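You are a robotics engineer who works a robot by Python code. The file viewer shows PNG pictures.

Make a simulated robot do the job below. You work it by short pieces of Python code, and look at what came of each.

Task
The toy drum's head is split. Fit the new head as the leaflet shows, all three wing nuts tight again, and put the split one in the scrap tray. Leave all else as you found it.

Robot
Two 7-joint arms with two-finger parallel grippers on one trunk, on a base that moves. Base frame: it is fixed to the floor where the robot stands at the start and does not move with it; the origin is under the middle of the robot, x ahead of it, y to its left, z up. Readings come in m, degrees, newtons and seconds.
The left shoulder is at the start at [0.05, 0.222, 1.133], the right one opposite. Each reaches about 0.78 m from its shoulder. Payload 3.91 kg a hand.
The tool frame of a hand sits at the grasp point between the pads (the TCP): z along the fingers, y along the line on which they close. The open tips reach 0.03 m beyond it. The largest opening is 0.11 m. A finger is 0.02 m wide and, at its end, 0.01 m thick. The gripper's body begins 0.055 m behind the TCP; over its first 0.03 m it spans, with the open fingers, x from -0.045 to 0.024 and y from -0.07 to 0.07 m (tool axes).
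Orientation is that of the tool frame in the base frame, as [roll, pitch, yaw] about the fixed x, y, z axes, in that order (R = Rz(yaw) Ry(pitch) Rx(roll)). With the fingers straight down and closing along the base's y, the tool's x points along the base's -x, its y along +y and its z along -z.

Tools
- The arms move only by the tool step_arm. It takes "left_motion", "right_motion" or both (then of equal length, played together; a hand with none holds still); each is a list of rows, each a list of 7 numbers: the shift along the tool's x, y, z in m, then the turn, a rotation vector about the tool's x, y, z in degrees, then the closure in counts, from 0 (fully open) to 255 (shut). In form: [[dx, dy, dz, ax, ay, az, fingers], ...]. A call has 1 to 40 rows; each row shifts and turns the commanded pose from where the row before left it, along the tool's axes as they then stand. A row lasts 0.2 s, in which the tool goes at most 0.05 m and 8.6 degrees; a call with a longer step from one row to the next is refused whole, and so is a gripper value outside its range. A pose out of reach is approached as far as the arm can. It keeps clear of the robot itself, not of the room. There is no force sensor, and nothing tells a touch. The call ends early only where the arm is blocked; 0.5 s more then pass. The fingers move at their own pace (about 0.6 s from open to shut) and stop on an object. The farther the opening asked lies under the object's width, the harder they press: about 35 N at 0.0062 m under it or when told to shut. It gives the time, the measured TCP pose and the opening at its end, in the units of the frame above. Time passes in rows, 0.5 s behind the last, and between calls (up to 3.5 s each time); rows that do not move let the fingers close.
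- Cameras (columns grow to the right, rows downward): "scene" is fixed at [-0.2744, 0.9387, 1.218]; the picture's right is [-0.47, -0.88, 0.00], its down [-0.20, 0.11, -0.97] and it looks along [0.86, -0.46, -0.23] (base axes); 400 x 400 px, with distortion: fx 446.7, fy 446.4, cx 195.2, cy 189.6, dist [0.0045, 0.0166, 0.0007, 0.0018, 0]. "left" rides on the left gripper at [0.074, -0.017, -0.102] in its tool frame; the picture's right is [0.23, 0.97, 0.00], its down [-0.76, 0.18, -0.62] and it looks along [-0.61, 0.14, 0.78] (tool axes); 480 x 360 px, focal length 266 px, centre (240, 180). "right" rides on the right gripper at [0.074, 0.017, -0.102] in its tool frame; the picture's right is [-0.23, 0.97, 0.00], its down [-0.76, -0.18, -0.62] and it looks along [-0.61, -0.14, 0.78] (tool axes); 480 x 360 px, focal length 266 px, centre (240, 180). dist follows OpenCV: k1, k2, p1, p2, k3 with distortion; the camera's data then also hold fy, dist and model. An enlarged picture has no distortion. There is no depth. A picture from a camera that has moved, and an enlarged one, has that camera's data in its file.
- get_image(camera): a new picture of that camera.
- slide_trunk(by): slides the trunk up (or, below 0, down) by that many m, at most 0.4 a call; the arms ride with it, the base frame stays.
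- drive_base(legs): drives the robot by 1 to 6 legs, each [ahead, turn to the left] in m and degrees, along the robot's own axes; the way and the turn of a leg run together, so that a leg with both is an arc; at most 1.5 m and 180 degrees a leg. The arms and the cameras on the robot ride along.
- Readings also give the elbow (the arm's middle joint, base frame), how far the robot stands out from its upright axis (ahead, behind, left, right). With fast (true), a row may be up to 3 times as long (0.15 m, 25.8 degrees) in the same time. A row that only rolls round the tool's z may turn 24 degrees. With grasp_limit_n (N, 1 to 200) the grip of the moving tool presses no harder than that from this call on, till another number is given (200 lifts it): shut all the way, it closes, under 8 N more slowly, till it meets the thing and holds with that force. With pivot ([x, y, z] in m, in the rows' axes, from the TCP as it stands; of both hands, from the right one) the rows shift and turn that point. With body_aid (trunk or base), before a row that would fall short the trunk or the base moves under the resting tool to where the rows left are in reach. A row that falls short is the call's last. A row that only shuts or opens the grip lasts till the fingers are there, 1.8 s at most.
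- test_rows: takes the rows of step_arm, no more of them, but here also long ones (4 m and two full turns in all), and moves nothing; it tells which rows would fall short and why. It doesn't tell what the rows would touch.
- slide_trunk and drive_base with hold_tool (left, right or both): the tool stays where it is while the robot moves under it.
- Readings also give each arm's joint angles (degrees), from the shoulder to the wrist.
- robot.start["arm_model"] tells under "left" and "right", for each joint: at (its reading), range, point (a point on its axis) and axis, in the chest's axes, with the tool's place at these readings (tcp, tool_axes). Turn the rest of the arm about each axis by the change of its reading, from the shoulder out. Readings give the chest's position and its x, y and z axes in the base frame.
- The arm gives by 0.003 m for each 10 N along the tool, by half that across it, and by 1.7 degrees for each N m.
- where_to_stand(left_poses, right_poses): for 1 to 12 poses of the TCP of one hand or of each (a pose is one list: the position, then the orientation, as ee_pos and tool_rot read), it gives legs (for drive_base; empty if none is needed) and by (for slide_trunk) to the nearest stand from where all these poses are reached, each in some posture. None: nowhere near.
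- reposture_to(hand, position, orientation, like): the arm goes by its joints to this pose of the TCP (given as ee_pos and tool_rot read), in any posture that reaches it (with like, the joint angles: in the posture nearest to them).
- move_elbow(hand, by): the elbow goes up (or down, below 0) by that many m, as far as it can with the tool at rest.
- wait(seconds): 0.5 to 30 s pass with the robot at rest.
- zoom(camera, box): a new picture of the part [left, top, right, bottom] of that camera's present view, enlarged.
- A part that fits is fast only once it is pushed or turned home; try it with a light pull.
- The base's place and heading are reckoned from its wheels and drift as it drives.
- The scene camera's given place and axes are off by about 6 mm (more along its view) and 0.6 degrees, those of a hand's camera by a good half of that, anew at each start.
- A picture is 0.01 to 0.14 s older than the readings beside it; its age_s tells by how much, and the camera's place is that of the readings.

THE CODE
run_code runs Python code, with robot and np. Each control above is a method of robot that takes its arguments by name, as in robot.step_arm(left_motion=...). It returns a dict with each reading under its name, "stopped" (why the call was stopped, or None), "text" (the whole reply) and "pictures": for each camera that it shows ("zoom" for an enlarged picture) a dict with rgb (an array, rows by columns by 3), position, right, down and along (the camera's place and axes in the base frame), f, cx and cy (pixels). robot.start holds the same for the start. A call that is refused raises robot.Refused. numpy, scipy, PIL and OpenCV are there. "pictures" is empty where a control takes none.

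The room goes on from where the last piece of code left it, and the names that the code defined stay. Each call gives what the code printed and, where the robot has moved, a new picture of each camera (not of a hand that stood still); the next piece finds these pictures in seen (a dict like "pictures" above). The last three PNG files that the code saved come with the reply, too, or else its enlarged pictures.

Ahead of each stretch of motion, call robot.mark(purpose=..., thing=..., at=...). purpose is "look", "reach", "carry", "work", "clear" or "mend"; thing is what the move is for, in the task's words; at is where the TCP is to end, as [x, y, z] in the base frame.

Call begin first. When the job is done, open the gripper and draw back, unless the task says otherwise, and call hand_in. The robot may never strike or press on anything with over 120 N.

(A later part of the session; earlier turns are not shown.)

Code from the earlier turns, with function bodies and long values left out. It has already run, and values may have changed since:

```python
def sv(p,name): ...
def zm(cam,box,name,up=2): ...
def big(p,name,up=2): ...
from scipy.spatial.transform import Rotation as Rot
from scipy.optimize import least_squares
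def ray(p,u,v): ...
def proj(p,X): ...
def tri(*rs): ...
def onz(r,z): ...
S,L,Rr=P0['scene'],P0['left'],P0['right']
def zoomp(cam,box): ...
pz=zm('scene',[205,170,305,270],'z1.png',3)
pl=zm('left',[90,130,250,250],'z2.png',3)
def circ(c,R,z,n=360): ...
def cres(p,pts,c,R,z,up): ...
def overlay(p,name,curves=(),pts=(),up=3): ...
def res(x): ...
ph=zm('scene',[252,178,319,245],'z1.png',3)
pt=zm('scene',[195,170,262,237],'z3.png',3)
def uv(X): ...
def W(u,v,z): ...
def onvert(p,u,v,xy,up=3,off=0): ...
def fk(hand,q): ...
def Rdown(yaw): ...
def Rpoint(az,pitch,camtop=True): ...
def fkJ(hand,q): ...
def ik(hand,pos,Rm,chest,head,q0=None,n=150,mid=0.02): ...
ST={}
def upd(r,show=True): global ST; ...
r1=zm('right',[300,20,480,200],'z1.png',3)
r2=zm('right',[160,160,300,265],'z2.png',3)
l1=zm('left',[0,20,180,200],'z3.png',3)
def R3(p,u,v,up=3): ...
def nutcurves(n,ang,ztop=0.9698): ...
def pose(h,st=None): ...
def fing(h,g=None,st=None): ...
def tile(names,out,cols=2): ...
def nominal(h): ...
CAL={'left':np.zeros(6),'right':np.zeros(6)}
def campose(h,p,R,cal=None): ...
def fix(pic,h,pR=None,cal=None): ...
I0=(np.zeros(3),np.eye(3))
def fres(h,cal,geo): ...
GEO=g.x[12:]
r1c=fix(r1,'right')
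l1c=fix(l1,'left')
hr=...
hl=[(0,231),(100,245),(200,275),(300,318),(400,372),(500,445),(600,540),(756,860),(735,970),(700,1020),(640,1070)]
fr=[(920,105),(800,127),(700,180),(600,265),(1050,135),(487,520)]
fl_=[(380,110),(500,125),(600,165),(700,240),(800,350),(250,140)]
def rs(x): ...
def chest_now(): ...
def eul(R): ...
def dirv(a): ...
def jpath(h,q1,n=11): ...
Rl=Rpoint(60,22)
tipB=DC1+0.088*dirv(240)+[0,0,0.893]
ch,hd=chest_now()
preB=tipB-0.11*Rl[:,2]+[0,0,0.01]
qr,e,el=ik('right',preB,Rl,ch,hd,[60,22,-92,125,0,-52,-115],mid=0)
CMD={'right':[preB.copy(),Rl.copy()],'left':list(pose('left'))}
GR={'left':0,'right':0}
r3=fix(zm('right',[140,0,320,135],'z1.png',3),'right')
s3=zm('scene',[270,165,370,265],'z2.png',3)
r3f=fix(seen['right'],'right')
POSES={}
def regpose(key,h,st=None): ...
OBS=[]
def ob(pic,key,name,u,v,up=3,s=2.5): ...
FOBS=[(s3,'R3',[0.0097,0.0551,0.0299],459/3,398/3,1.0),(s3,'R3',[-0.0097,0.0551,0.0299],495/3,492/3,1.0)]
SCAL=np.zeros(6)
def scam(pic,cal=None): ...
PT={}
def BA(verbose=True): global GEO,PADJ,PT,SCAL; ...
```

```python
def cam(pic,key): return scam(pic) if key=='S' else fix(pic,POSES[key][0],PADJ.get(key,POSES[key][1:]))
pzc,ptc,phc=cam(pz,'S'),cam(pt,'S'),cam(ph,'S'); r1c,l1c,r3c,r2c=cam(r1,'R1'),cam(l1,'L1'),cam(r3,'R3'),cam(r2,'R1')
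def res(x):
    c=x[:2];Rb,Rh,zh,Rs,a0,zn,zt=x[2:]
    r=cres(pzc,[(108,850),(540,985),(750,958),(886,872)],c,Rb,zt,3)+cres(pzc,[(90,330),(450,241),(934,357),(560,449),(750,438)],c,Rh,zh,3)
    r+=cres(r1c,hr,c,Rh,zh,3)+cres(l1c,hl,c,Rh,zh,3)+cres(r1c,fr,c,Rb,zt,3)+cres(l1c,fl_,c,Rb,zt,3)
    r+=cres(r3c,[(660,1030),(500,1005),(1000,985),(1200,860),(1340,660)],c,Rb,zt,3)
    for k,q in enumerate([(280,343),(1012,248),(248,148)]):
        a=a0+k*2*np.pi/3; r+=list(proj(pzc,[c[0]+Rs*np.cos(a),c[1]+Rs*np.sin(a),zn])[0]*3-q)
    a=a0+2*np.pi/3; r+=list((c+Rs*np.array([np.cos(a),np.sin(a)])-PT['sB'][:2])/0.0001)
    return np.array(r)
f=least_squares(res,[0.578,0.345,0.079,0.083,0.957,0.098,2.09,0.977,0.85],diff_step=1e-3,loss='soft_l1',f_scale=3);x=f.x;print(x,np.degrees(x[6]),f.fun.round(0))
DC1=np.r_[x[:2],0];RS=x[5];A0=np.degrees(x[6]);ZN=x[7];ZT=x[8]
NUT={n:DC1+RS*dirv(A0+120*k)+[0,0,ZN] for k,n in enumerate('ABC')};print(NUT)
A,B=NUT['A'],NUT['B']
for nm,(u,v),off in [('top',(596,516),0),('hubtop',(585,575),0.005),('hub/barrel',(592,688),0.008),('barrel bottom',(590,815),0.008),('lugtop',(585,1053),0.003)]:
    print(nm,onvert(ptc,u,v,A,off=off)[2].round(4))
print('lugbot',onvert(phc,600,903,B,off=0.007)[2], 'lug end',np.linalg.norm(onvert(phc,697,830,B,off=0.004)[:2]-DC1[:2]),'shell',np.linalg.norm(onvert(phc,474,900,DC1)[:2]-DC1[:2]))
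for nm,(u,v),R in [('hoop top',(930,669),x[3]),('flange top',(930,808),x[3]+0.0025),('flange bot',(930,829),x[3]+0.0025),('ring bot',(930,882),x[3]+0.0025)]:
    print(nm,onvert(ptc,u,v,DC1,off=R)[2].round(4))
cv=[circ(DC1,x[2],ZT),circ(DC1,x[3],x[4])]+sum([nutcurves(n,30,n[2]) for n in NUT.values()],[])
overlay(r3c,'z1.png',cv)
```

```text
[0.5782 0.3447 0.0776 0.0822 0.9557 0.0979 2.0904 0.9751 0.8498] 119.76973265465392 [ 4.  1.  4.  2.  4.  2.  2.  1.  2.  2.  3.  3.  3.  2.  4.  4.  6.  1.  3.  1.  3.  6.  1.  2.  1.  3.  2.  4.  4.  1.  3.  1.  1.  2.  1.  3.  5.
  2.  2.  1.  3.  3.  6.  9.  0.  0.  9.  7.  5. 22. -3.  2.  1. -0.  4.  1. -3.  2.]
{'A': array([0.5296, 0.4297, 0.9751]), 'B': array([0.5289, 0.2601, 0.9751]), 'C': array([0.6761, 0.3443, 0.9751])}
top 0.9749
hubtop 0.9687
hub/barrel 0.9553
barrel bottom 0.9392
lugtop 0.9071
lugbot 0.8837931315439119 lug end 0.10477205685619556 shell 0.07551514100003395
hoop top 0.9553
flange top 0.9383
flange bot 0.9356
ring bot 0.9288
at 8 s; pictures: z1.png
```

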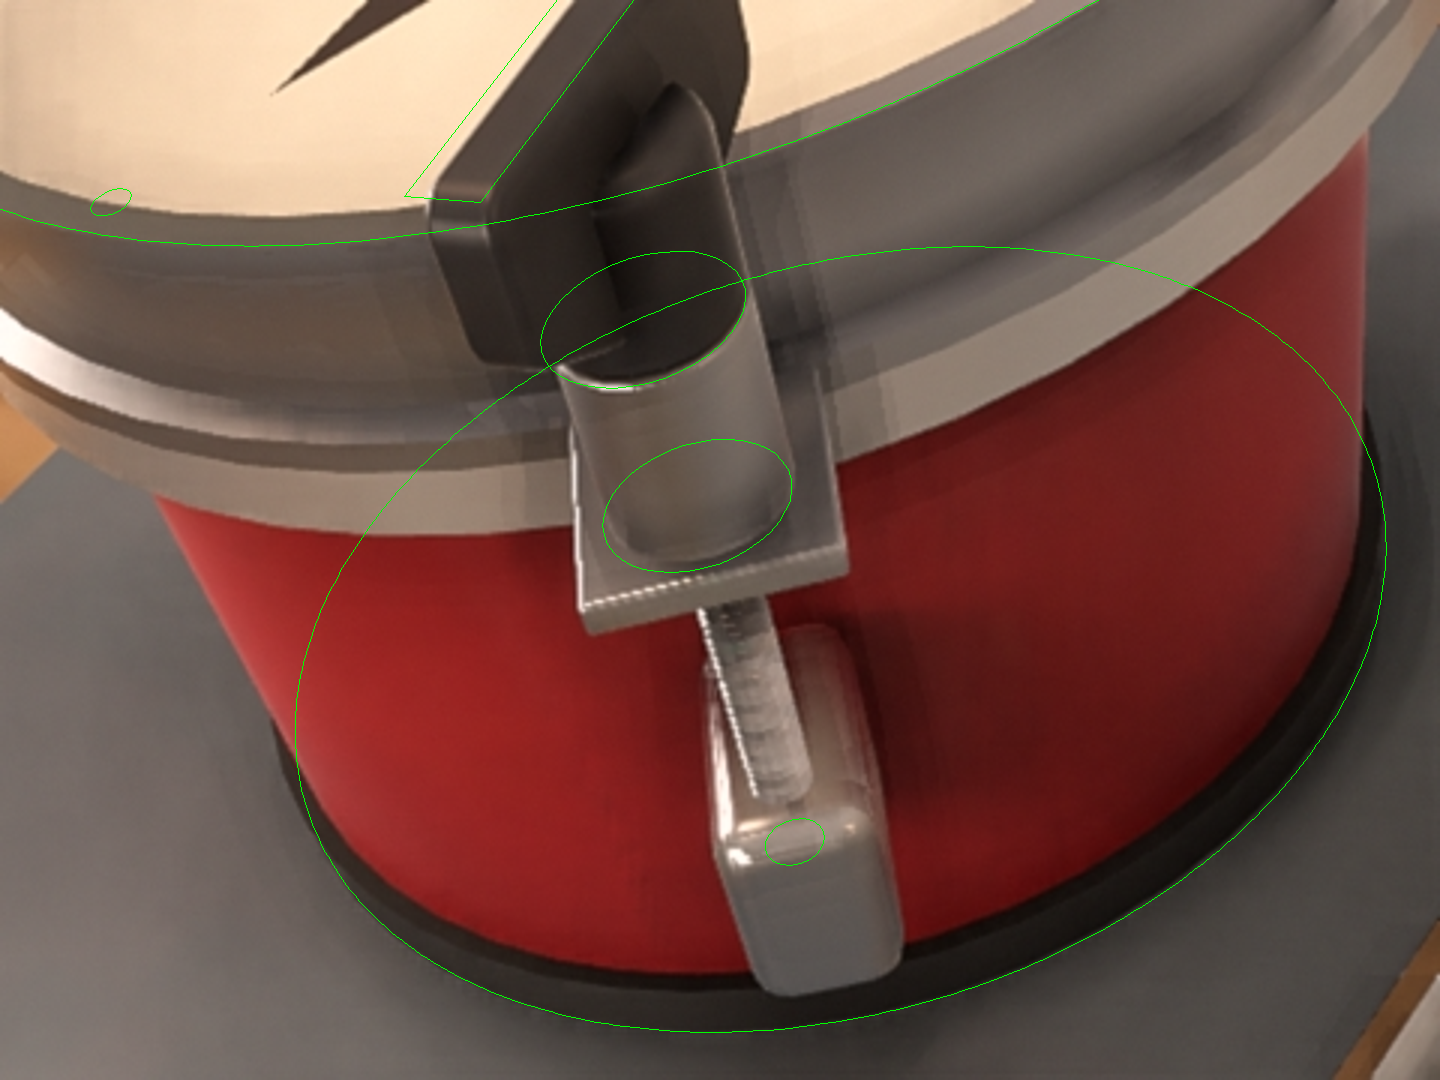

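```python
from scipy.spatial.transform import Slerp
def cnt(gap): return float(np.clip(255*(1-gap/0.11),0,255))
def seg(p0,R0,g0,p1,R1,g1,n,ease=True):
    rv=Rot.from_matrix(R0.T@R1).as_rotvec(); out=[]
    for i in range(1,n+1):
        s=i/n
        if ease: s=0.5*s+0.5*(3*s*s-2*s**3)
        out.append((p0+(p1-p0)*s,R0@Rot.from_rotvec(rv*s).as_matrix(),g0+(g1-g0)*i/n))
    return out
class Path:
    def __init__(s,h): s.h=h; s.p,s.R=CMD[h][0].copy(),CMD[h][1].copy(); s.g=GR[h]; s.pts=[]
    def to(s,p=None,R=None,g=None,n=None,v=0.03,ease=True):
        p=s.p if p is None else np.array(p,float); R=s.R if R is None else R; g=s.g if g is None else g
        if n is None: n=int(max(1,np.ceil(np.linalg.norm(p-s.p)/v),np.ceil(np.degrees(Rot.from_matrix(s.R.T@R).magnitude())/6.6)))
        s.pts+=seg(s.p,s.R,s.g,p,R,g,n,ease); s.p,s.R,s.g=p,R,g; return s
    def by(s,d,**k): return s.to(s.p+np.array(d),**k)
    def grip(s,g,n=1):
        s.g=g; s.pts+=[(s.p,s.R,g)]*n; return s
    def twist(s,deg,dz=0,step=22.5,g=None):   # about the vertical, + = counter-clockwise from above
        n=int(np.ceil(abs(deg)/step-1e-6)); g=s.g if g is None else g
        for i in range(n):
            s.p=s.p+[0,0,dz/n]; s.R=s.R@Rot.from_euler('z',-deg/n,degrees=True).as_matrix(); s.pts.append((s.p,s.R,g))
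        s.g=g; return s
    def via(s,pts,R=None,g=None,n=None,v=0.03):  # smooth Bezier through control points
        from math import comb
        P=np.array([s.p]+[np.array(q,float) for q in pts]); m=len(P)-1; R=s.R if R is None else R; g=s.g if g is None else g
        t=np.linspace(0,1,400); Bz=sum(comb(m,k)*((1-t)**(m-k)*t**k)[:,None]*P[k] for k in range(m+1))
        Lc=np.r_[0,np.cumsum(np.linalg.norm(np.diff(Bz,axis=0),axis=1))]
        rv=Rot.from_matrix(s.R.T@R).as_rotvec()
        if n is None: n=int(max(2,np.ceil(Lc[-1]/v),np.ceil(np.degrees(np.linalg.norm(rv))/6.6)))
        for i in range(1,n+1):
            f=i/n; e=0.5*f+0.5*(3*f*f-2*f**3)
            s.pts.append((np.array([np.interp(e*Lc[-1],Lc,Bz[:,k]) for k in range(3)]),s.R@Rot.from_rotvec(rv*e).as_matrix(),s.g+(g-s.g)*f))
        s.p,s.R,s.g=P[-1],R,g; return s
    def rows(s,n=None):
        p,R=CMD[s.h]; out=[]; pts=s.pts+[(s.p,s.R,s.g)]*((n or 0)-len(s.pts))
        for q,Q,g in pts:
            out.append([float(a) for a in np.r_[R.T@(q-p),np.degrees(Rot.from_matrix(R.T@Q).as_rotvec())]]+[int(round(g))]); p,R=q,Q
        return out
def test(*ps):
    n=max(len(p.pts) for p in ps); r=robot.test_rows(**{p.h+'_motion':p.rows(n) for p in ps}); print(n,'rows:',r['text'][:900]); return r
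def err(h):
    p,R=pose(h); return ((p-CMD[h][0])*1000).round(1),np.degrees(Rot.from_matrix(R@CMD[h][1].T).as_rotvec()).round(1)
def run(*ps,show=True,**kw):
    n=max(len(p.pts) for p in ps); rows={p.h+'_motion':p.rows(n) for p in ps}
    for i in range(0,n,40):
        r=robot.step_arm(**{k:v[i:i+40] for k,v in rows.items()},**kw); upd(r,False)
        if r['stopped']: print('STOPPED',r['stopped'],r['text']); break
    for p in ps: CMD[p.h]=[p.p.copy(),p.R.copy()]; GR[p.h]=p.g
    if show:
        print('t',ST['t'],'trunk',ST['chest position'][2])
        for h in ('left','right'): print(' ',h,ST[h+'_ee_pos'],ST[h+'_tool_rot'],'gap',ST[h+'_finger_gap'],'err',*err(h),'q',ST[h+'_joint angles'])
    return r
def mark(purpose,thing,at): robot.mark(purpose=purpose,thing=thing,at=[round(float(a),4) for a in at])
Rl=Rpoint(59.5,22)
tipB=np.r_[PT['sB'][:2],0]-0.013*dirv(239.5)+[0,0,0.892]
holdB=tipB-0.03*Rl[:,2]
p=Path('right').via([holdB-0.04*Rl[:,2],holdB],Rl,cnt(0.04),n=6)
test(p)
run(p)
r4=fix(zm('right',[150,20,350,170],'z1.png',3),'right')
```

```text
6 rows: every row is in reach
t 9.8 trunk 1.1331
  left [0.4575, 0.5105, 1.0808] [180.0, 0.0, -174.1] gap 0.11 err [0. 0. 0.] [0. 0. 0.] q [-2.4, 110.0, 15.0, 107.9, 112.8, -95.1, 22.0]
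  right [0.5219, 0.248, 0.9043] [-179.6, -68.1, 58.9] gap 0.0402 err [0.2 0.8 1.1] [ 0.2  0.1 -0.2] q [58.8, 16.5, -93.0, 112.8, -1.1, -47.9, -112.5]
at 10 s; pictures: scene, right, z1.png
```

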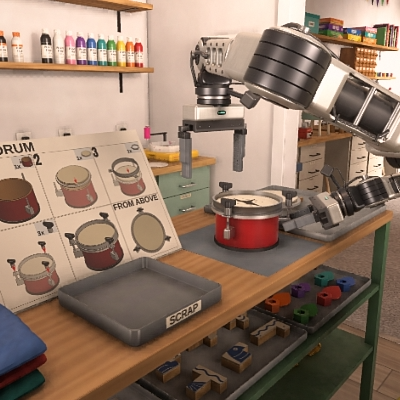

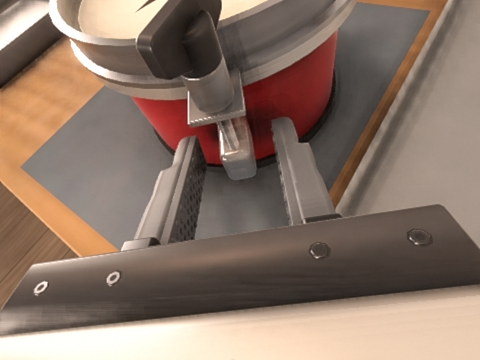

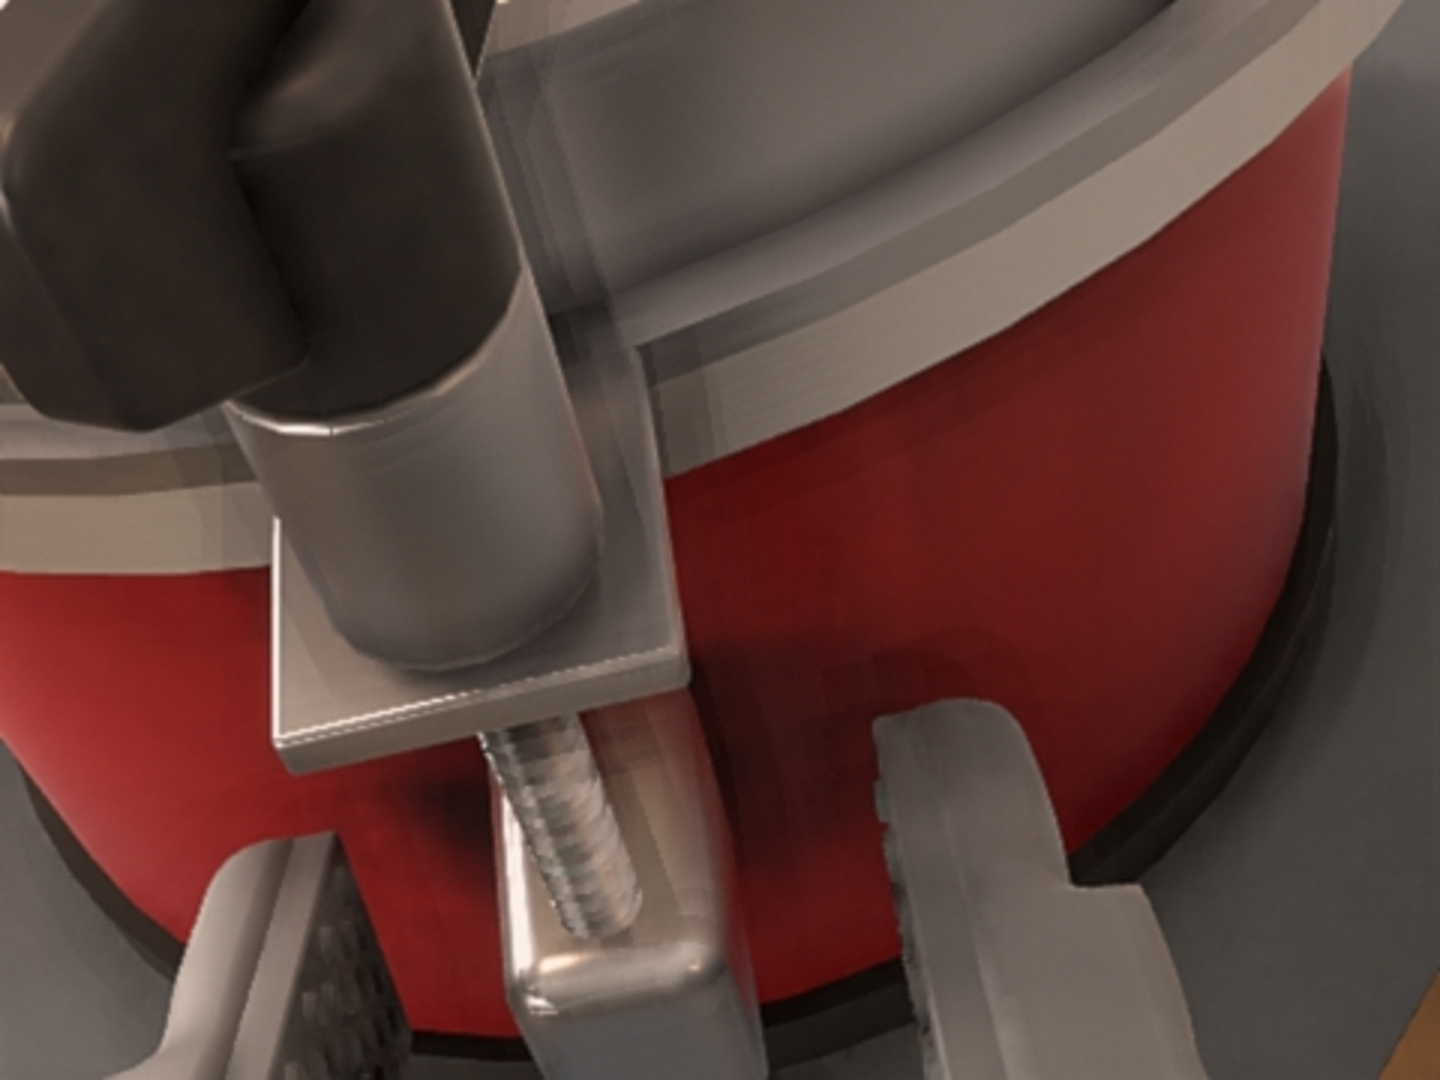

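```python
regpose('R4','right')
ob(r4,'R4','tBl',276,742,s=4);ob(r4,'R4','tBr',683,646,s=4);ob(r4,'R4','sB',597,908,s=5)
BA(); p_,R_=PADJ['R4']
for n in ('sB','tBl','tBr'): print(n,R_.T@(PT[n]-p_))
r4c=cam(r4,'R4')
for q in [(333,831),(872,720)]:
    o,d=R3(r4c,*q); o=R_.T@(o-p_); d=R_.T@d; print(o+d*(0.0298-o[2])/d[2])
```

```text
L [ 0.0029  0.0011 -0.0016 -0.0004  0.0044 -0.0035] R [ 0.0004  0.0017  0.0034  0.001   0.0001 -0.0021] S [ 0.0023 -0.0027 -0.0018 -0.0033 -0.0013  0.0004] geo [0.0097 0.0551 0.0296] cost 19.56787839904738
  fobs [ 1.9  2.2 -0.3 -1.1]
crack [0.5305 0.3366 0.9459]
d1 [0.5423 0.3585 0.9461]
d2 [0.5619 0.3119 0.9462]
mFR [0.7491 0.2987 0.85  ]
mNL [0.3841 0.4266 0.8503]
mNR [0.4705 0.1934 0.8494]
sB [0.5292 0.2602 0.9074]
slat [ 0.7884 -0.0161  0.8691]
tAf [0.5337 0.4428 0.9384]
tAn [0.5143 0.432  0.9391]
tBl [0.5154 0.2569 0.9393]
tBr [0.5339 0.2456 0.94  ]
sB [ 0.0085 -0.      0.0123]
tBl [ 0.0344 -0.0103 -0.0088]
tBr [ 0.035   0.0114 -0.0093]
[ 0.0095 -0.0209  0.0298]
[0.0094 0.0204 0.0298]
at 10 s; pictures: none, as the robot has not moved
```

```python
mark('work','toy drum (hold it steady)',holdB)
run(Path('right').grip(255))
preA=NUT['A']+[0,0,0.03+0.05]
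ch,hd=chest_now()
ql,e,el=ik('left',preA,Rdown(30),ch,hd,[100,65,-82,105,100,-103,-115],mid=0);print(ql,e,el)
mark('reach','wing nut 1',NUT['A']+[0,0,0.024])
r=upd(robot.reposture_to(hand='left',position=[float(a) for a in preA],orientation=eul(Rdown(30)),like=[float(a) for a in ql]))
CMD['left']=[preA.copy(),Rdown(30)]
```

```text
t 10.3 trunk 1.1331
  left [0.4575, 0.5104, 1.0808] [180.0, 0.0, -174.1] gap 0.11 err [ 0.  -0.1  0. ] [0. 0. 0.] q [-2.4, 109.9, 15.0, 107.8, 112.8, -95.1, 22.0]
  right [0.5218, 0.2479, 0.9042] [-179.4, -68.2, 59.1] gap 0.0158 err [0.1 0.7 1. ] [0.3 0.1 0.2] q [58.9, 16.6, -93.1, 112.8, -0.9, -47.5, -112.6]
[ 101.   65.  -82.  104.   99. -106. -116.] 0.0 [0.291 0.57  1.163]
t 14.0 stopped None
  left [0.5289, 0.428, 1.0552] [-179.9, -0.2, 29.9] gap 0.11 q [97.5, 65.5, -78.0, 104.5, 97.7, -107.4, -115.5] elb [0.294, 0.5695, 1.1591]
  right [0.5215, 0.2481, 0.9042] [-179.7, -68.1, 59.5] gap 0.0157 q [58.8, 16.6, -93.4, 112.5, -1.3, -47.2, -112.3] elb [0.4797, -0.1911, 0.9832]
at 14 s; pictures: scene, right, left
```

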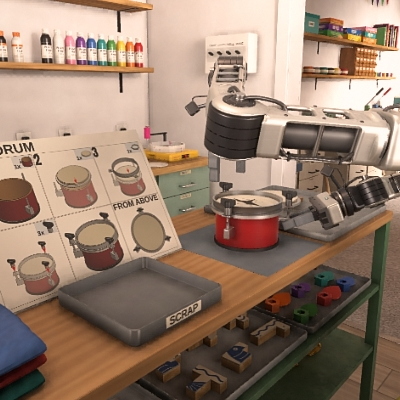

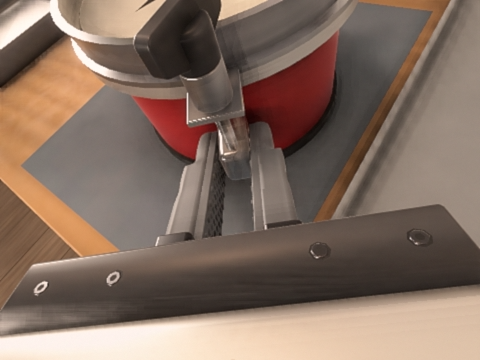

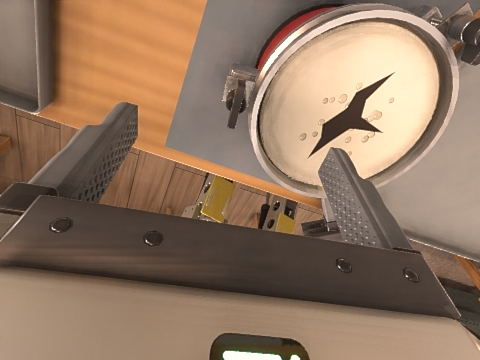

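```python
regpose('L2','left')
l2=zm('left',[195,55,285,135],'z1.png',3); l2b=zm('left',[240,0,480,200],'z2.png',3); l2c=zm('left',[130,140,350,260],'z3.png',3); l2f=seen['left']
```

```text
at 14 s; pictures: z1.png, z2.png, z3.png
```

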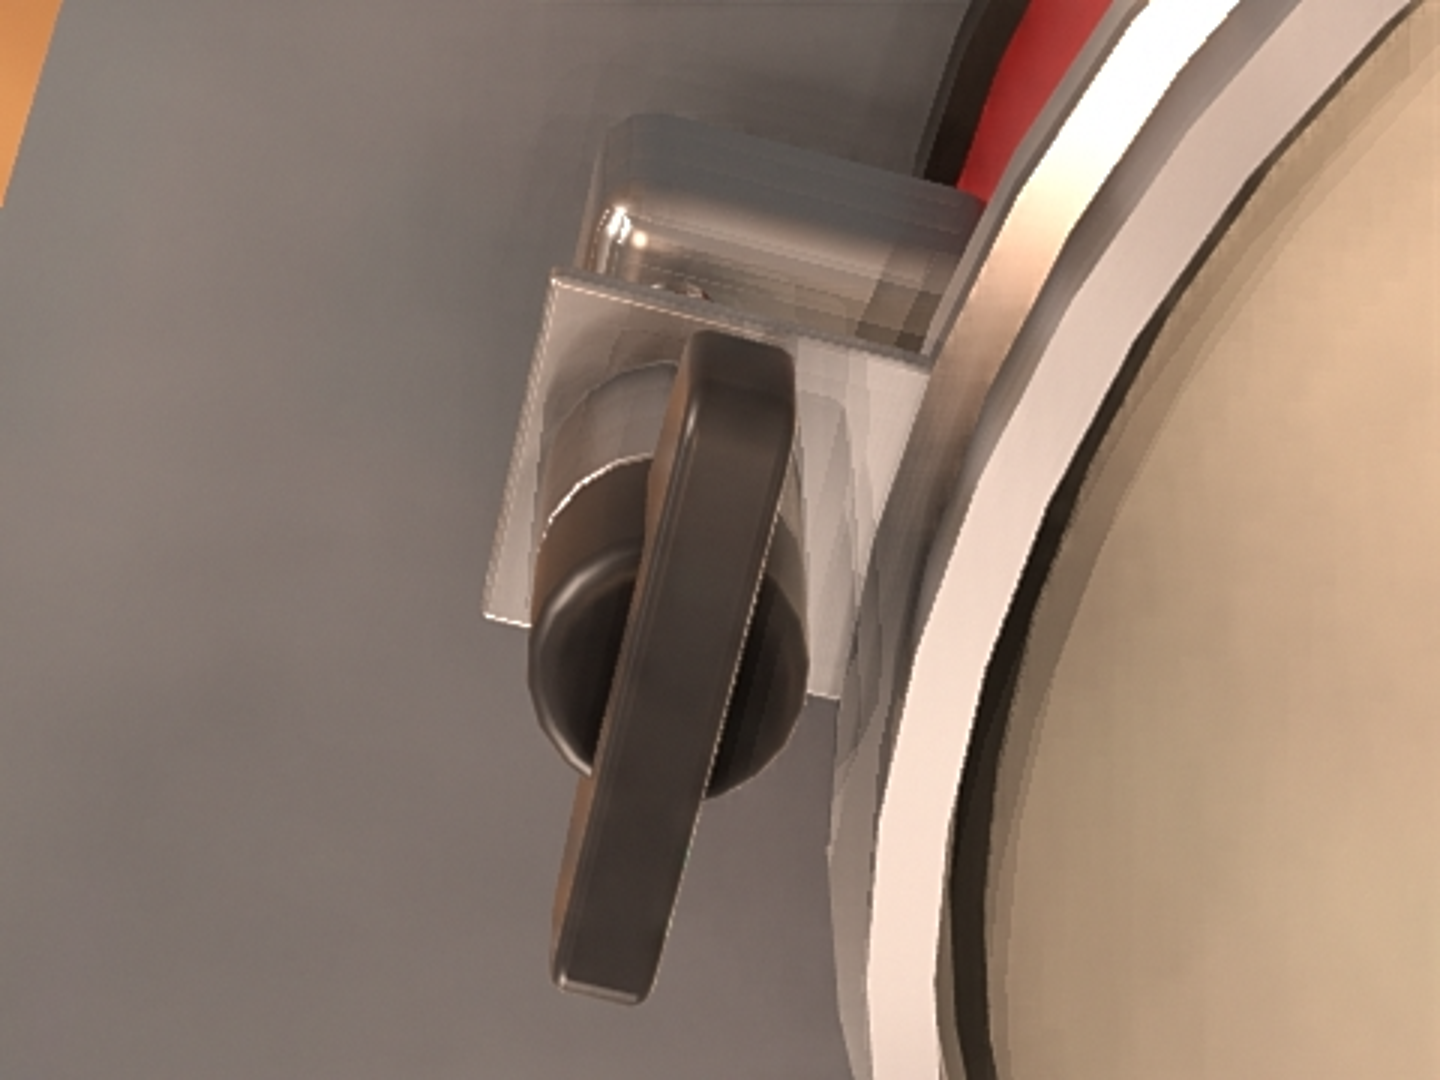

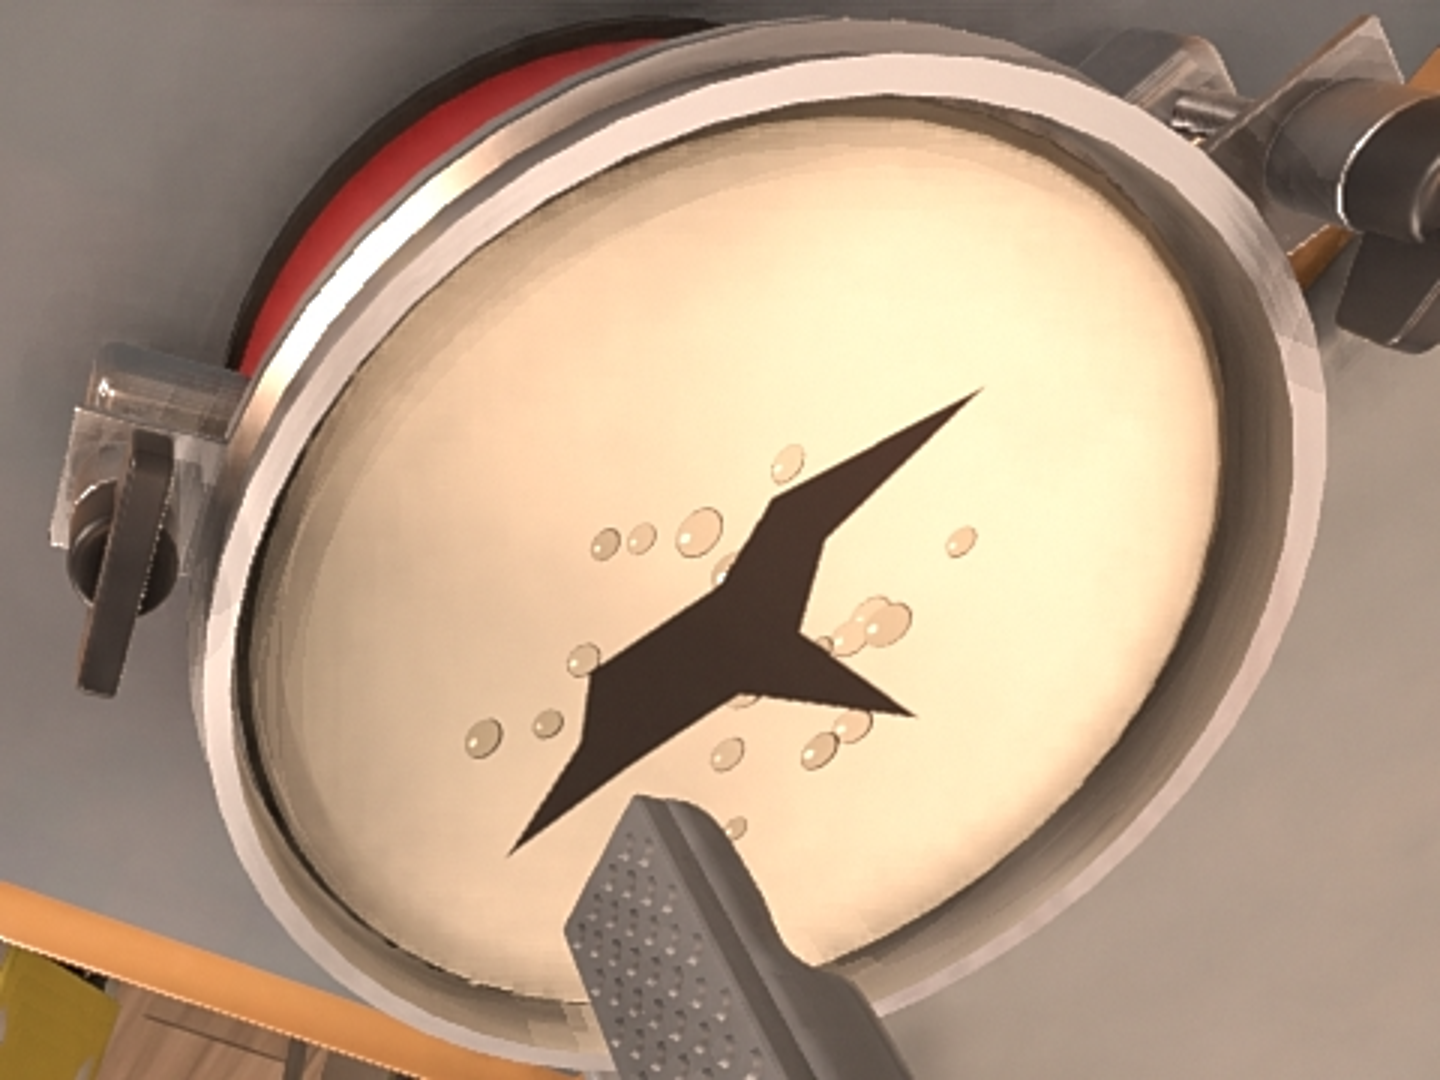

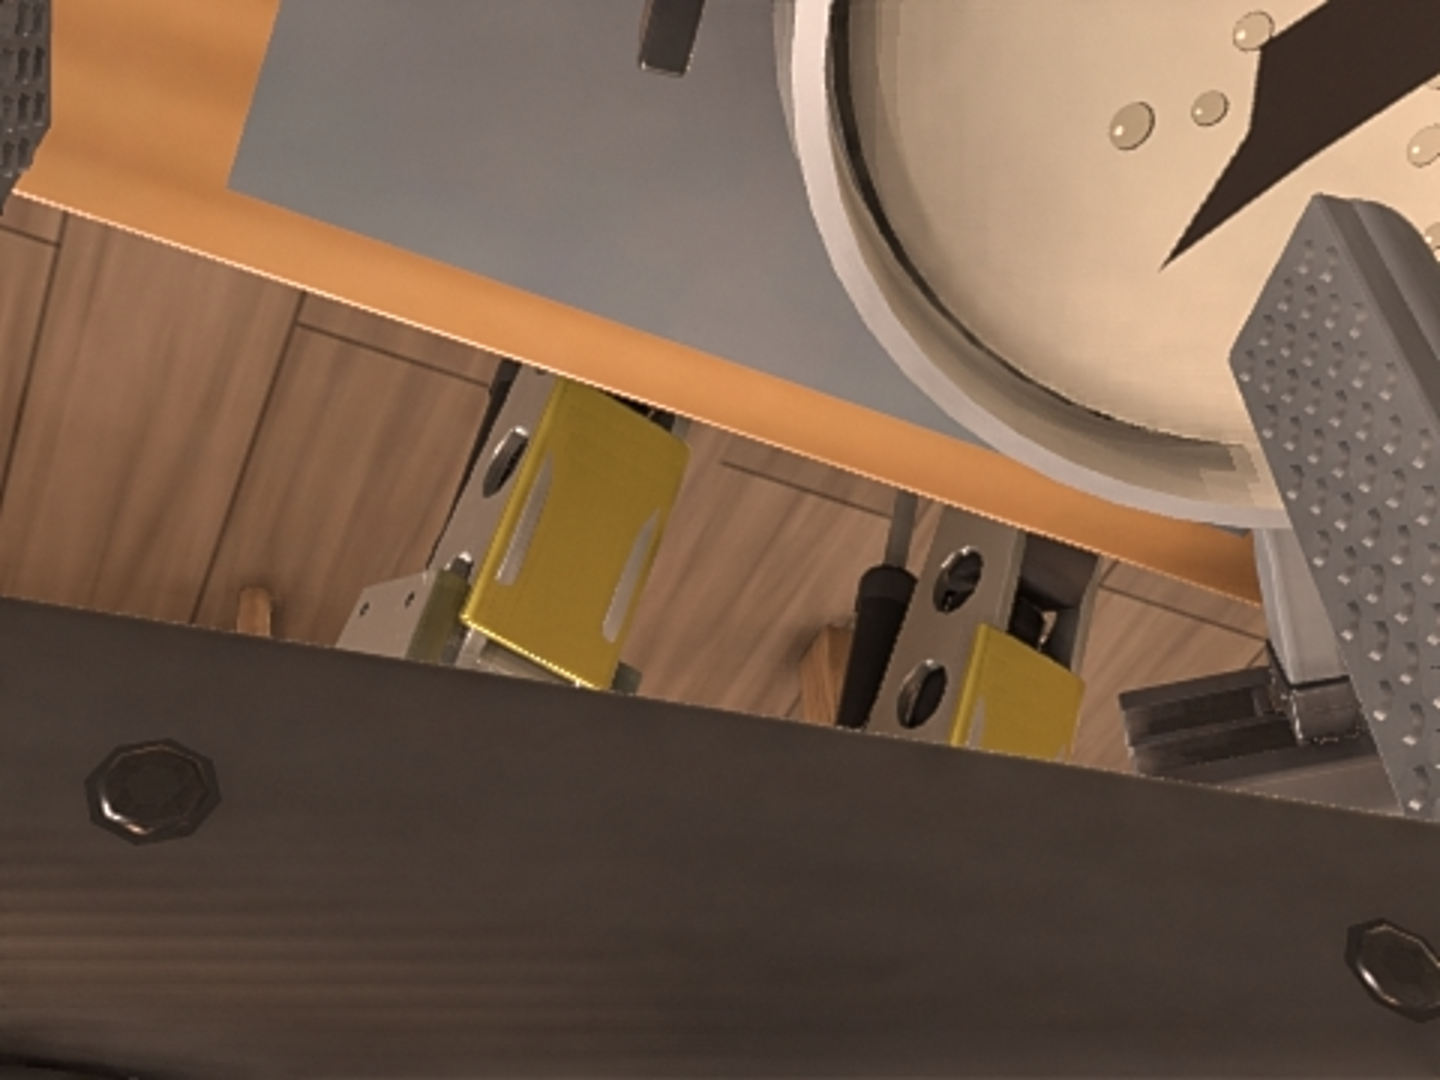

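```python
ob(l2,'L2','tAf',555,277,s=5);ob(l2,'L2','tAn',484,617,s=5)
ob(l2b,'L2','crack',508,856);ob(l2b,'L2','d1',483,738);ob(l2b,'L2','d2',734,828)
ob(l2b,'L2','crack2',985,387);ob(pt,'S','crack2',686,501)
ob(l2b,'L2','crack3',917,716);ob(pt,'S','crack3',1077,518);ob(l1,'L1','crack3',62,751)
ob(l2c,'L2','mNL',228,188)
ob(l2,'L2','nA',668,685,s=8); ob(pt,'S','nA',596,516,s=3)
BA()
l2k=cam(l2,'L2')
for q in [(690,398),(792,412),(556,985),(648,1000)]: print(onz(R3(l2k,*q),0.9745))
def fitc(p,pts,z,R0,c0,up=3):
    g=least_squares(lambda x:np.array(cres(p,pts,x[:2],x[2],z,up)),[c0[0],c0[1],R0],x_scale=0.001,diff_step=2e-4); return g.x,g.fun.round(1)
print(fitc(l2k,[(528,660),(545,735),(585,775),(720,795),(780,755),(807,680)],0.9682,0.0075,NUT['A']))
overlay(l2k,'z1.png',nutcurves(PT['nA'],30,0.975))
```

```text
L [ 0.0028  0.0009 -0.0023 -0.0001  0.0076 -0.0054] R [ 0.0007  0.0018  0.003   0.0012  0.0002 -0.0024] S [ 0.005  -0.0016 -0.007  -0.0054 -0.0058 -0.0028] geo [0.0098 0.0553 0.0298] cost 30.45818748810086
  fobs [ 1.4  2.8 -0.7 -0.4]
crack [0.5301 0.3363 0.9464]
crack2 [0.6267 0.3516 0.9469]
crack3 [0.5939 0.3098 0.9469]
d1 [0.5417 0.3583 0.9465]
d2 [0.5612 0.3119 0.9467]
mFR [0.7484 0.2984 0.8508]
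mNL [0.384  0.4267 0.8502]
mNR [0.4702 0.1934 0.85  ]
nA [0.5297 0.4289 0.9749]
sB [0.5289 0.2599 0.9079]
slat [ 0.7849 -0.0149  0.8721]
tAf [0.5331 0.4423 0.9387]
tAn [0.5144 0.4315 0.9391]
tBl [0.5151 0.2567 0.9396]
tBr [0.5337 0.2455 0.9403]
[0.5421 0.4392 0.9745]
[0.5452 0.4349 0.9745]
[0.5127 0.422  0.9745]
[0.5156 0.4176 0.9745]
(array([0.5287, 0.4283, 0.0078]), array([0.7, 1.2, 2. , 0.6, 1.7, 1.2]))
at 14 s; pictures: z1.png
```

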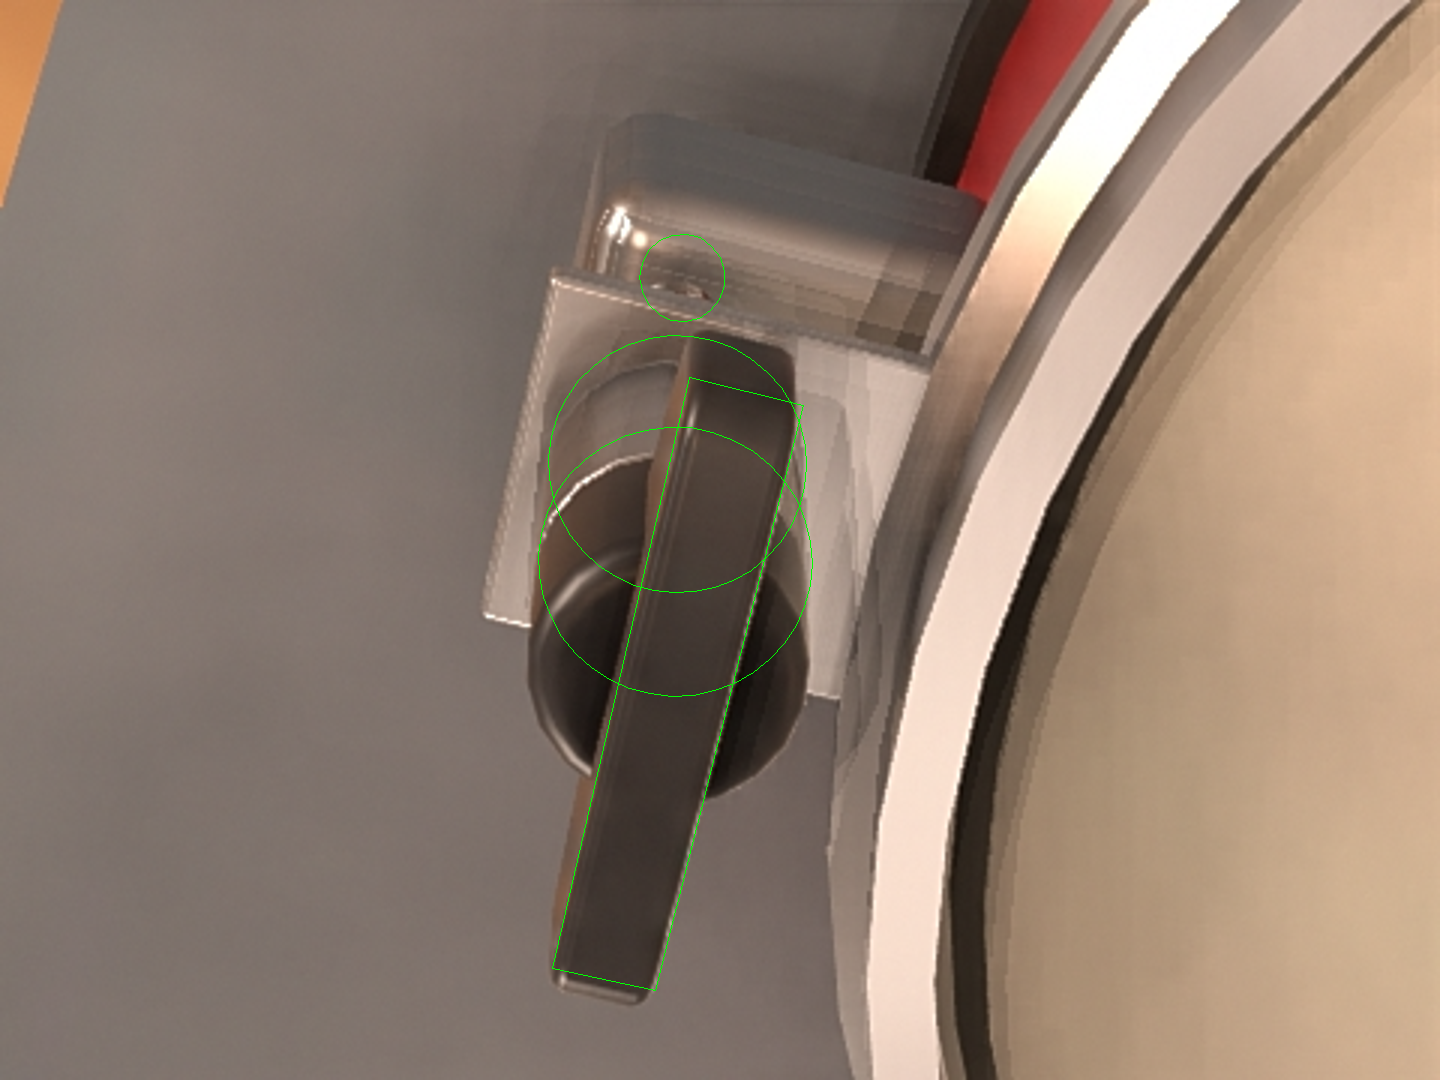

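```python
NUT['A']=np.array([0.5289,0.4285,0.975])
gA=NUT['A']+[0,0,0.0298-0.0053]
p=Path('left').to(gA,Rdown(30.3),cnt(0.026),n=5)
run(p)
regpose('L3','left')
l3=zm('left',[185,90,305,180],'z1.png',3); s4=zm('scene',[195,165,262,232],'z2.png',3)
```

```text
t 15.5 trunk 1.1342
  left [0.5299, 0.427, 0.9976] [-179.9, 0.0, 30.2] gap 0.0258 err [ 1.  -1.5 -1.9] [ 0.1  0.1 -0.1] q [90.4, 67.6, -80.1, 107.7, 93.3, -99.8, -115.2]
  right [0.5215, 0.2481, 0.9042] [-179.7, -68.1, 59.5] gap 0.0157 err [-0.2  0.9  1. ] [0.1 0.  0.3] q [58.8, 16.6, -93.4, 112.6, -1.4, -47.2, -112.3]
at 15 s; pictures: scene, left, z1.png, z2.png
```

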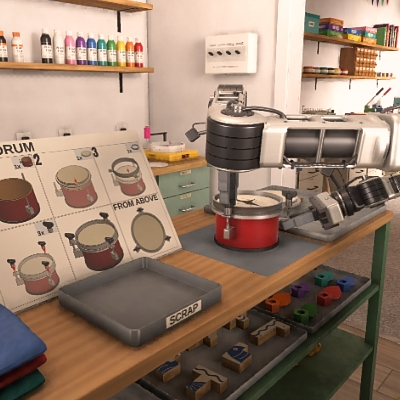

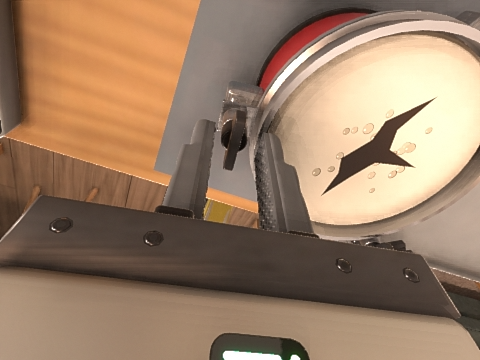

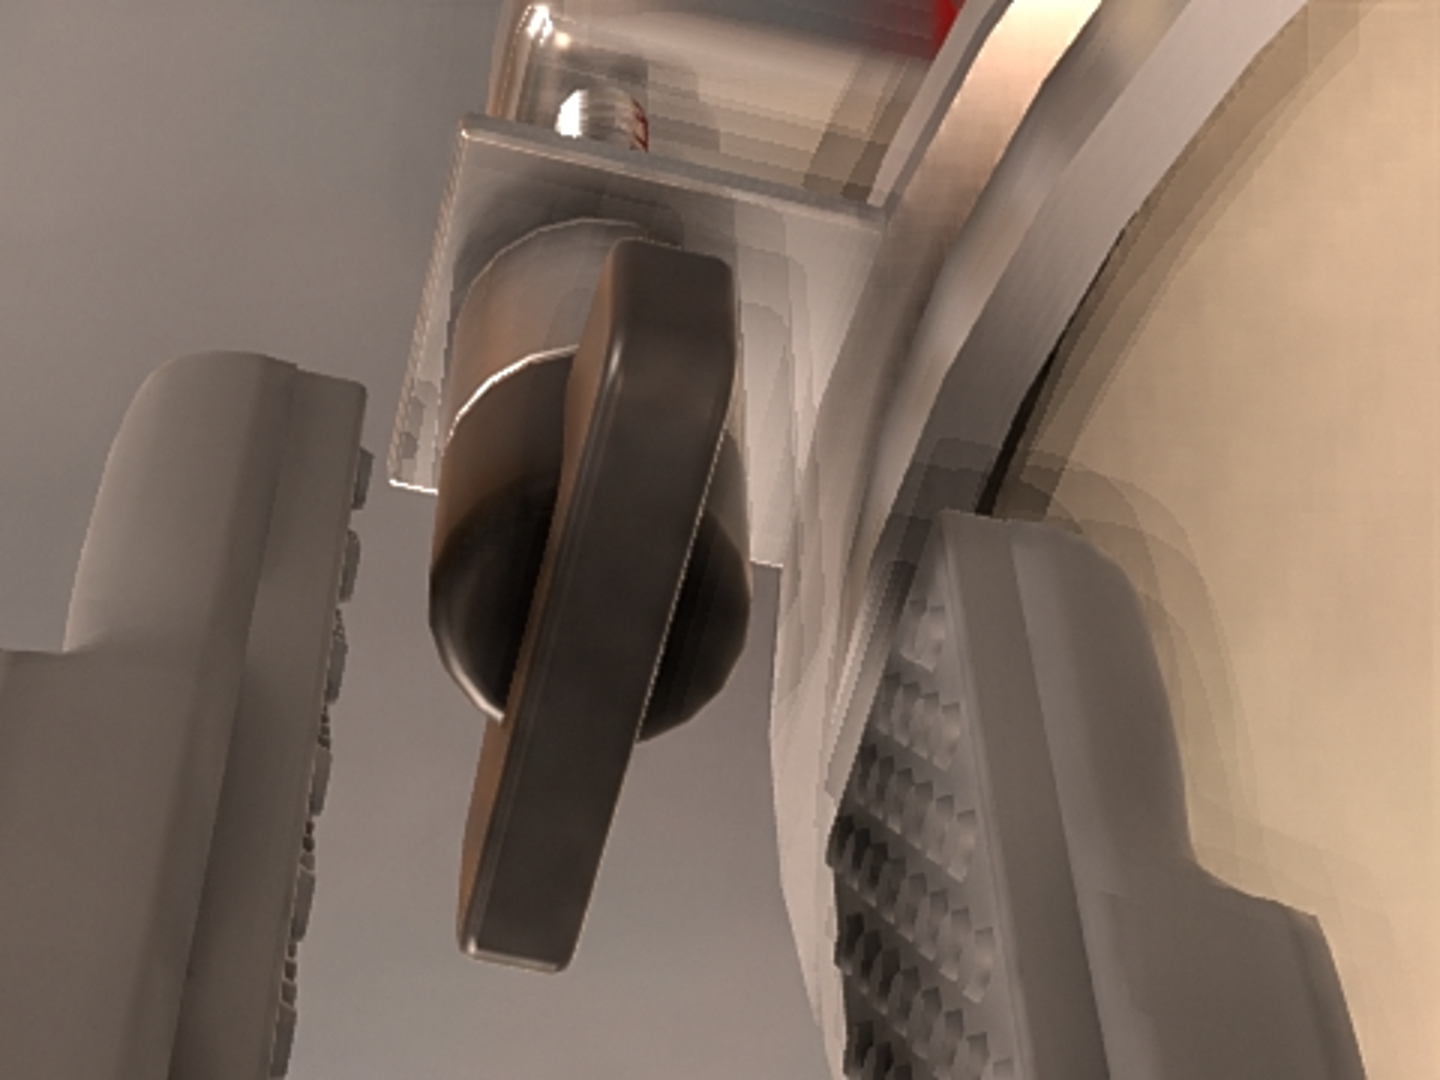

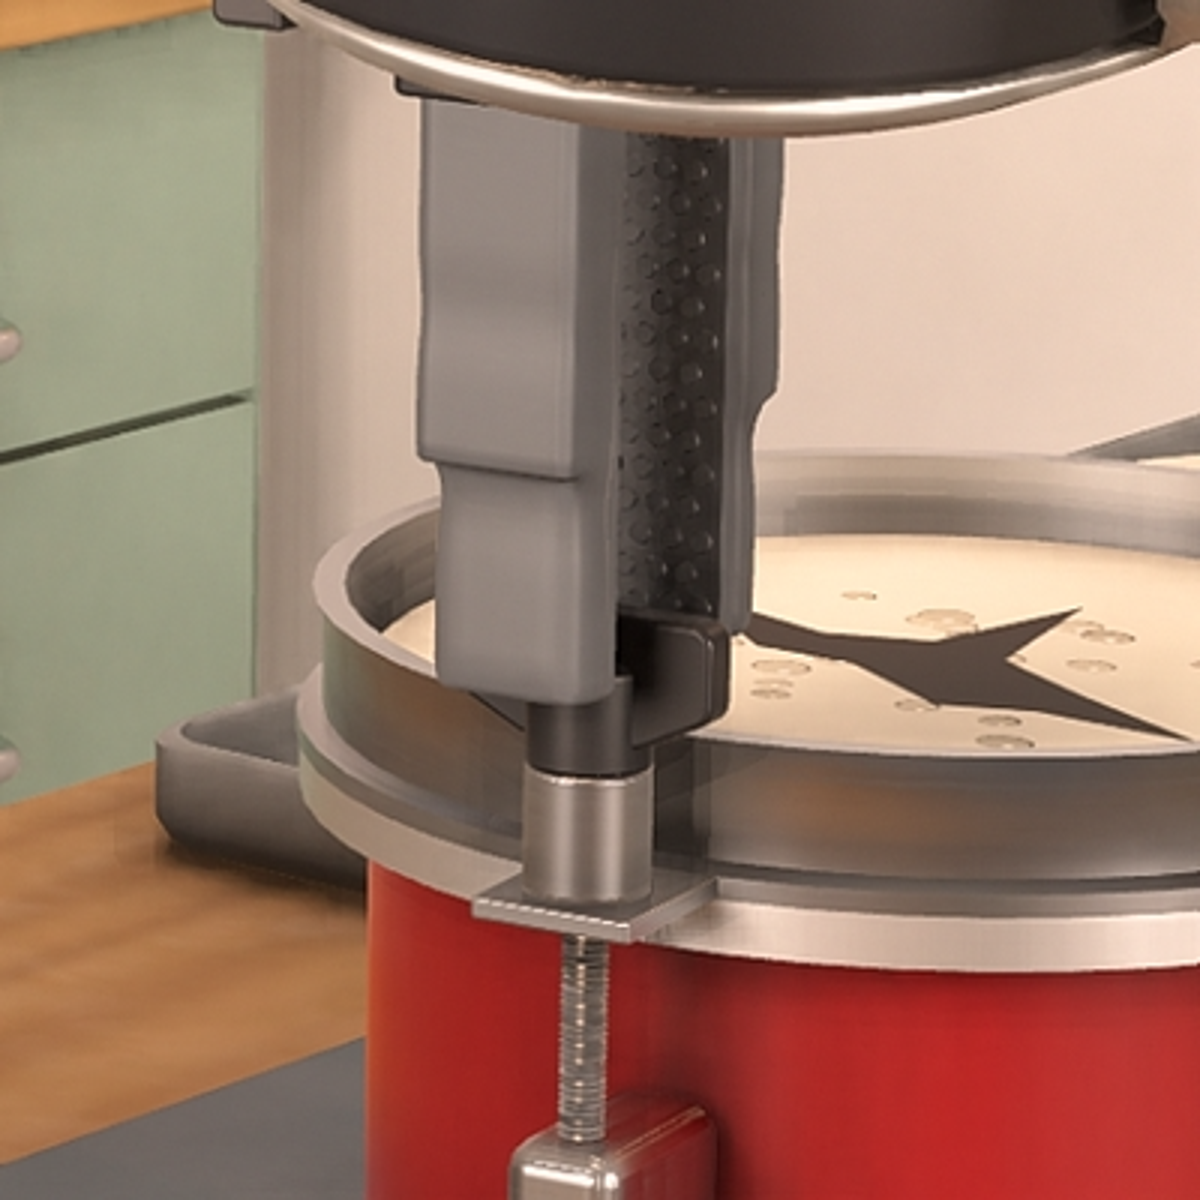

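```python
def tcam(pic,h): return fix(pic,h,I0)   # camera in tool axes
t3=tcam(l3,'left'); g_=0.0258
for sx,sy,q in [(1,-1,(365,385)),(1,1,(944,511))]: print(onz(R3(t3,*q),0.0298), proj(t3,[sx*0.0098,sy*(g_/2+0.0003),0.0298])*3)
hubpts=[(430,600),(445,665),(500,722),(650,738),(720,685),(750,610)]
for zt in (0.021,0.022,0.023,0.024,0.025):
    print(zt,fitc(t3,hubpts,zt+0.0068,0.0078,[0,0]),[onz(R3(t3,*q),zt+0.0005)[:2] for q in [(468,950),(572,968)]])
s4c=scam(s4); p_,R_=pose('left')
print('scene: tips',proj(s4c,[p_+R_@[-0.0098,-0.0132,0.0298],p_+R_@[-0.0098,0.0132,0.0298]])*3)
print('wing top z',onvert(s4c,700,617,NUT['A']+0.0145*dirv(210))[2],'near tip',onvert(s4c,615,691,p_+R_@[-0.0098,-0.0132,0.0298])[2],'far tip',onvert(s4c,729,635,p_+R_@[-0.0098,0.0132,0.0298])[2],'hub',onvert(s4c,625,676,NUT['A']+0.007*dirv(195))[2])
```

```text
[ 0.0098 -0.0138  0.0298] [[378.2616 387.1677]]
[0.0097 0.0139 0.0298] [[930.4763 506.9346]]
0.021 (array([ 0.0018, -0.0014,  0.0076]), array([0.5, 0.2, 0.3, 1.3, 2. , 1.1])) [array([-0.0145, -0.0037]), array([-0.0144,  0.0014])]
0.022 (array([ 0.0012, -0.0013,  0.0076]), array([0.5, 0.2, 0.3, 1.3, 2. , 1.1])) [array([-0.0152, -0.0036]), array([-0.0151,  0.0016])]
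0.023 (array([ 0.0006, -0.0012,  0.0077]), array([0.2, 0. , 0.2, 1. , 2.2, 1.2])) [array([-0.016 , -0.0035]), array([-0.0158,  0.0017])]
0.024 (array([ 0.0001, -0.0011,  0.0078]), array([0.6, 0.2, 0.5, 1.4, 2.1, 0.8])) [array([-0.0167, -0.0034]), array([-0.0166,  0.0019])]
0.025 (array([-0.0005, -0.001 ,  0.0078]), array([0.6, 0.2, 0.5, 1.4, 2.1, 0.8])) [array([-0.0174, -0.0033]), array([-0.0173,  0.002 ])]
scene: tips [[624.5306 695.7785]
 [723.6539 650.0155]]
wing top z 0.9757540822738883 near tip 0.968367121087117 far tip 0.969670414896818 hub 0.9676963433213652
at 15 s; pictures: none, as the robot has not moved
```

```python
R_=CMD['left'][1]
gA=CMD['left'][0]+R_@[0.0003,-0.0011,-0.0005]
mark('work','wing nut 1 (unscrew)',gA)
run(Path('left').to(gA,g=255,n=1).grip(255,2))
print(ST['left_finger_gap'])
if ST['left_finger_gap']<0.008:
    run(Path('left').twist(20,0,step=10).twist(160,0.0005,step=20))
l4=zm('left',[185,90,305,180],'z1.png',2); s5=zm('scene',[195,165,262,232],'z2.png',3)
```

```text
t 16.9 trunk 1.1343
  left [0.5285, 0.4296, 1.0005] [180.0, -0.2, 30.2] gap 0.005 err [-0.1 -0.   0.5] [ 0.1 -0.2 -0.1] q [90.5, 67.8, -79.8, 107.7, 93.3, -100.0, -115.4]
  right [0.5214, 0.2481, 0.9042] [-179.8, -68.1, 59.4] gap 0.0158 err [-0.3  0.9  1. ] [0.1 0.  0.1] q [58.9, 16.6, -93.4, 112.6, -1.3, -47.3, -112.3]
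0.005
t 19.6 trunk 1.1331
  left [0.5284, 0.4295, 1.001] [179.9, -0.1, -149.8] gap 0.005 err [-0.2 -0.1  0.5] [ 0.   0.1 -0.1] q [93.7, 67.8, -83.2, 107.5, 94.5, -99.5, 64.6]
  right [0.5214, 0.2481, 0.9042] [-179.7, -68.1, 59.4] gap 0.0157 err [-0.3  0.9  1. ] [0.1 0.  0.2] q [59.1, 16.6, -93.3, 112.8, -1.0, -47.5, -112.4]
at 20 s; pictures: scene, left, z1.png, z2.png
```

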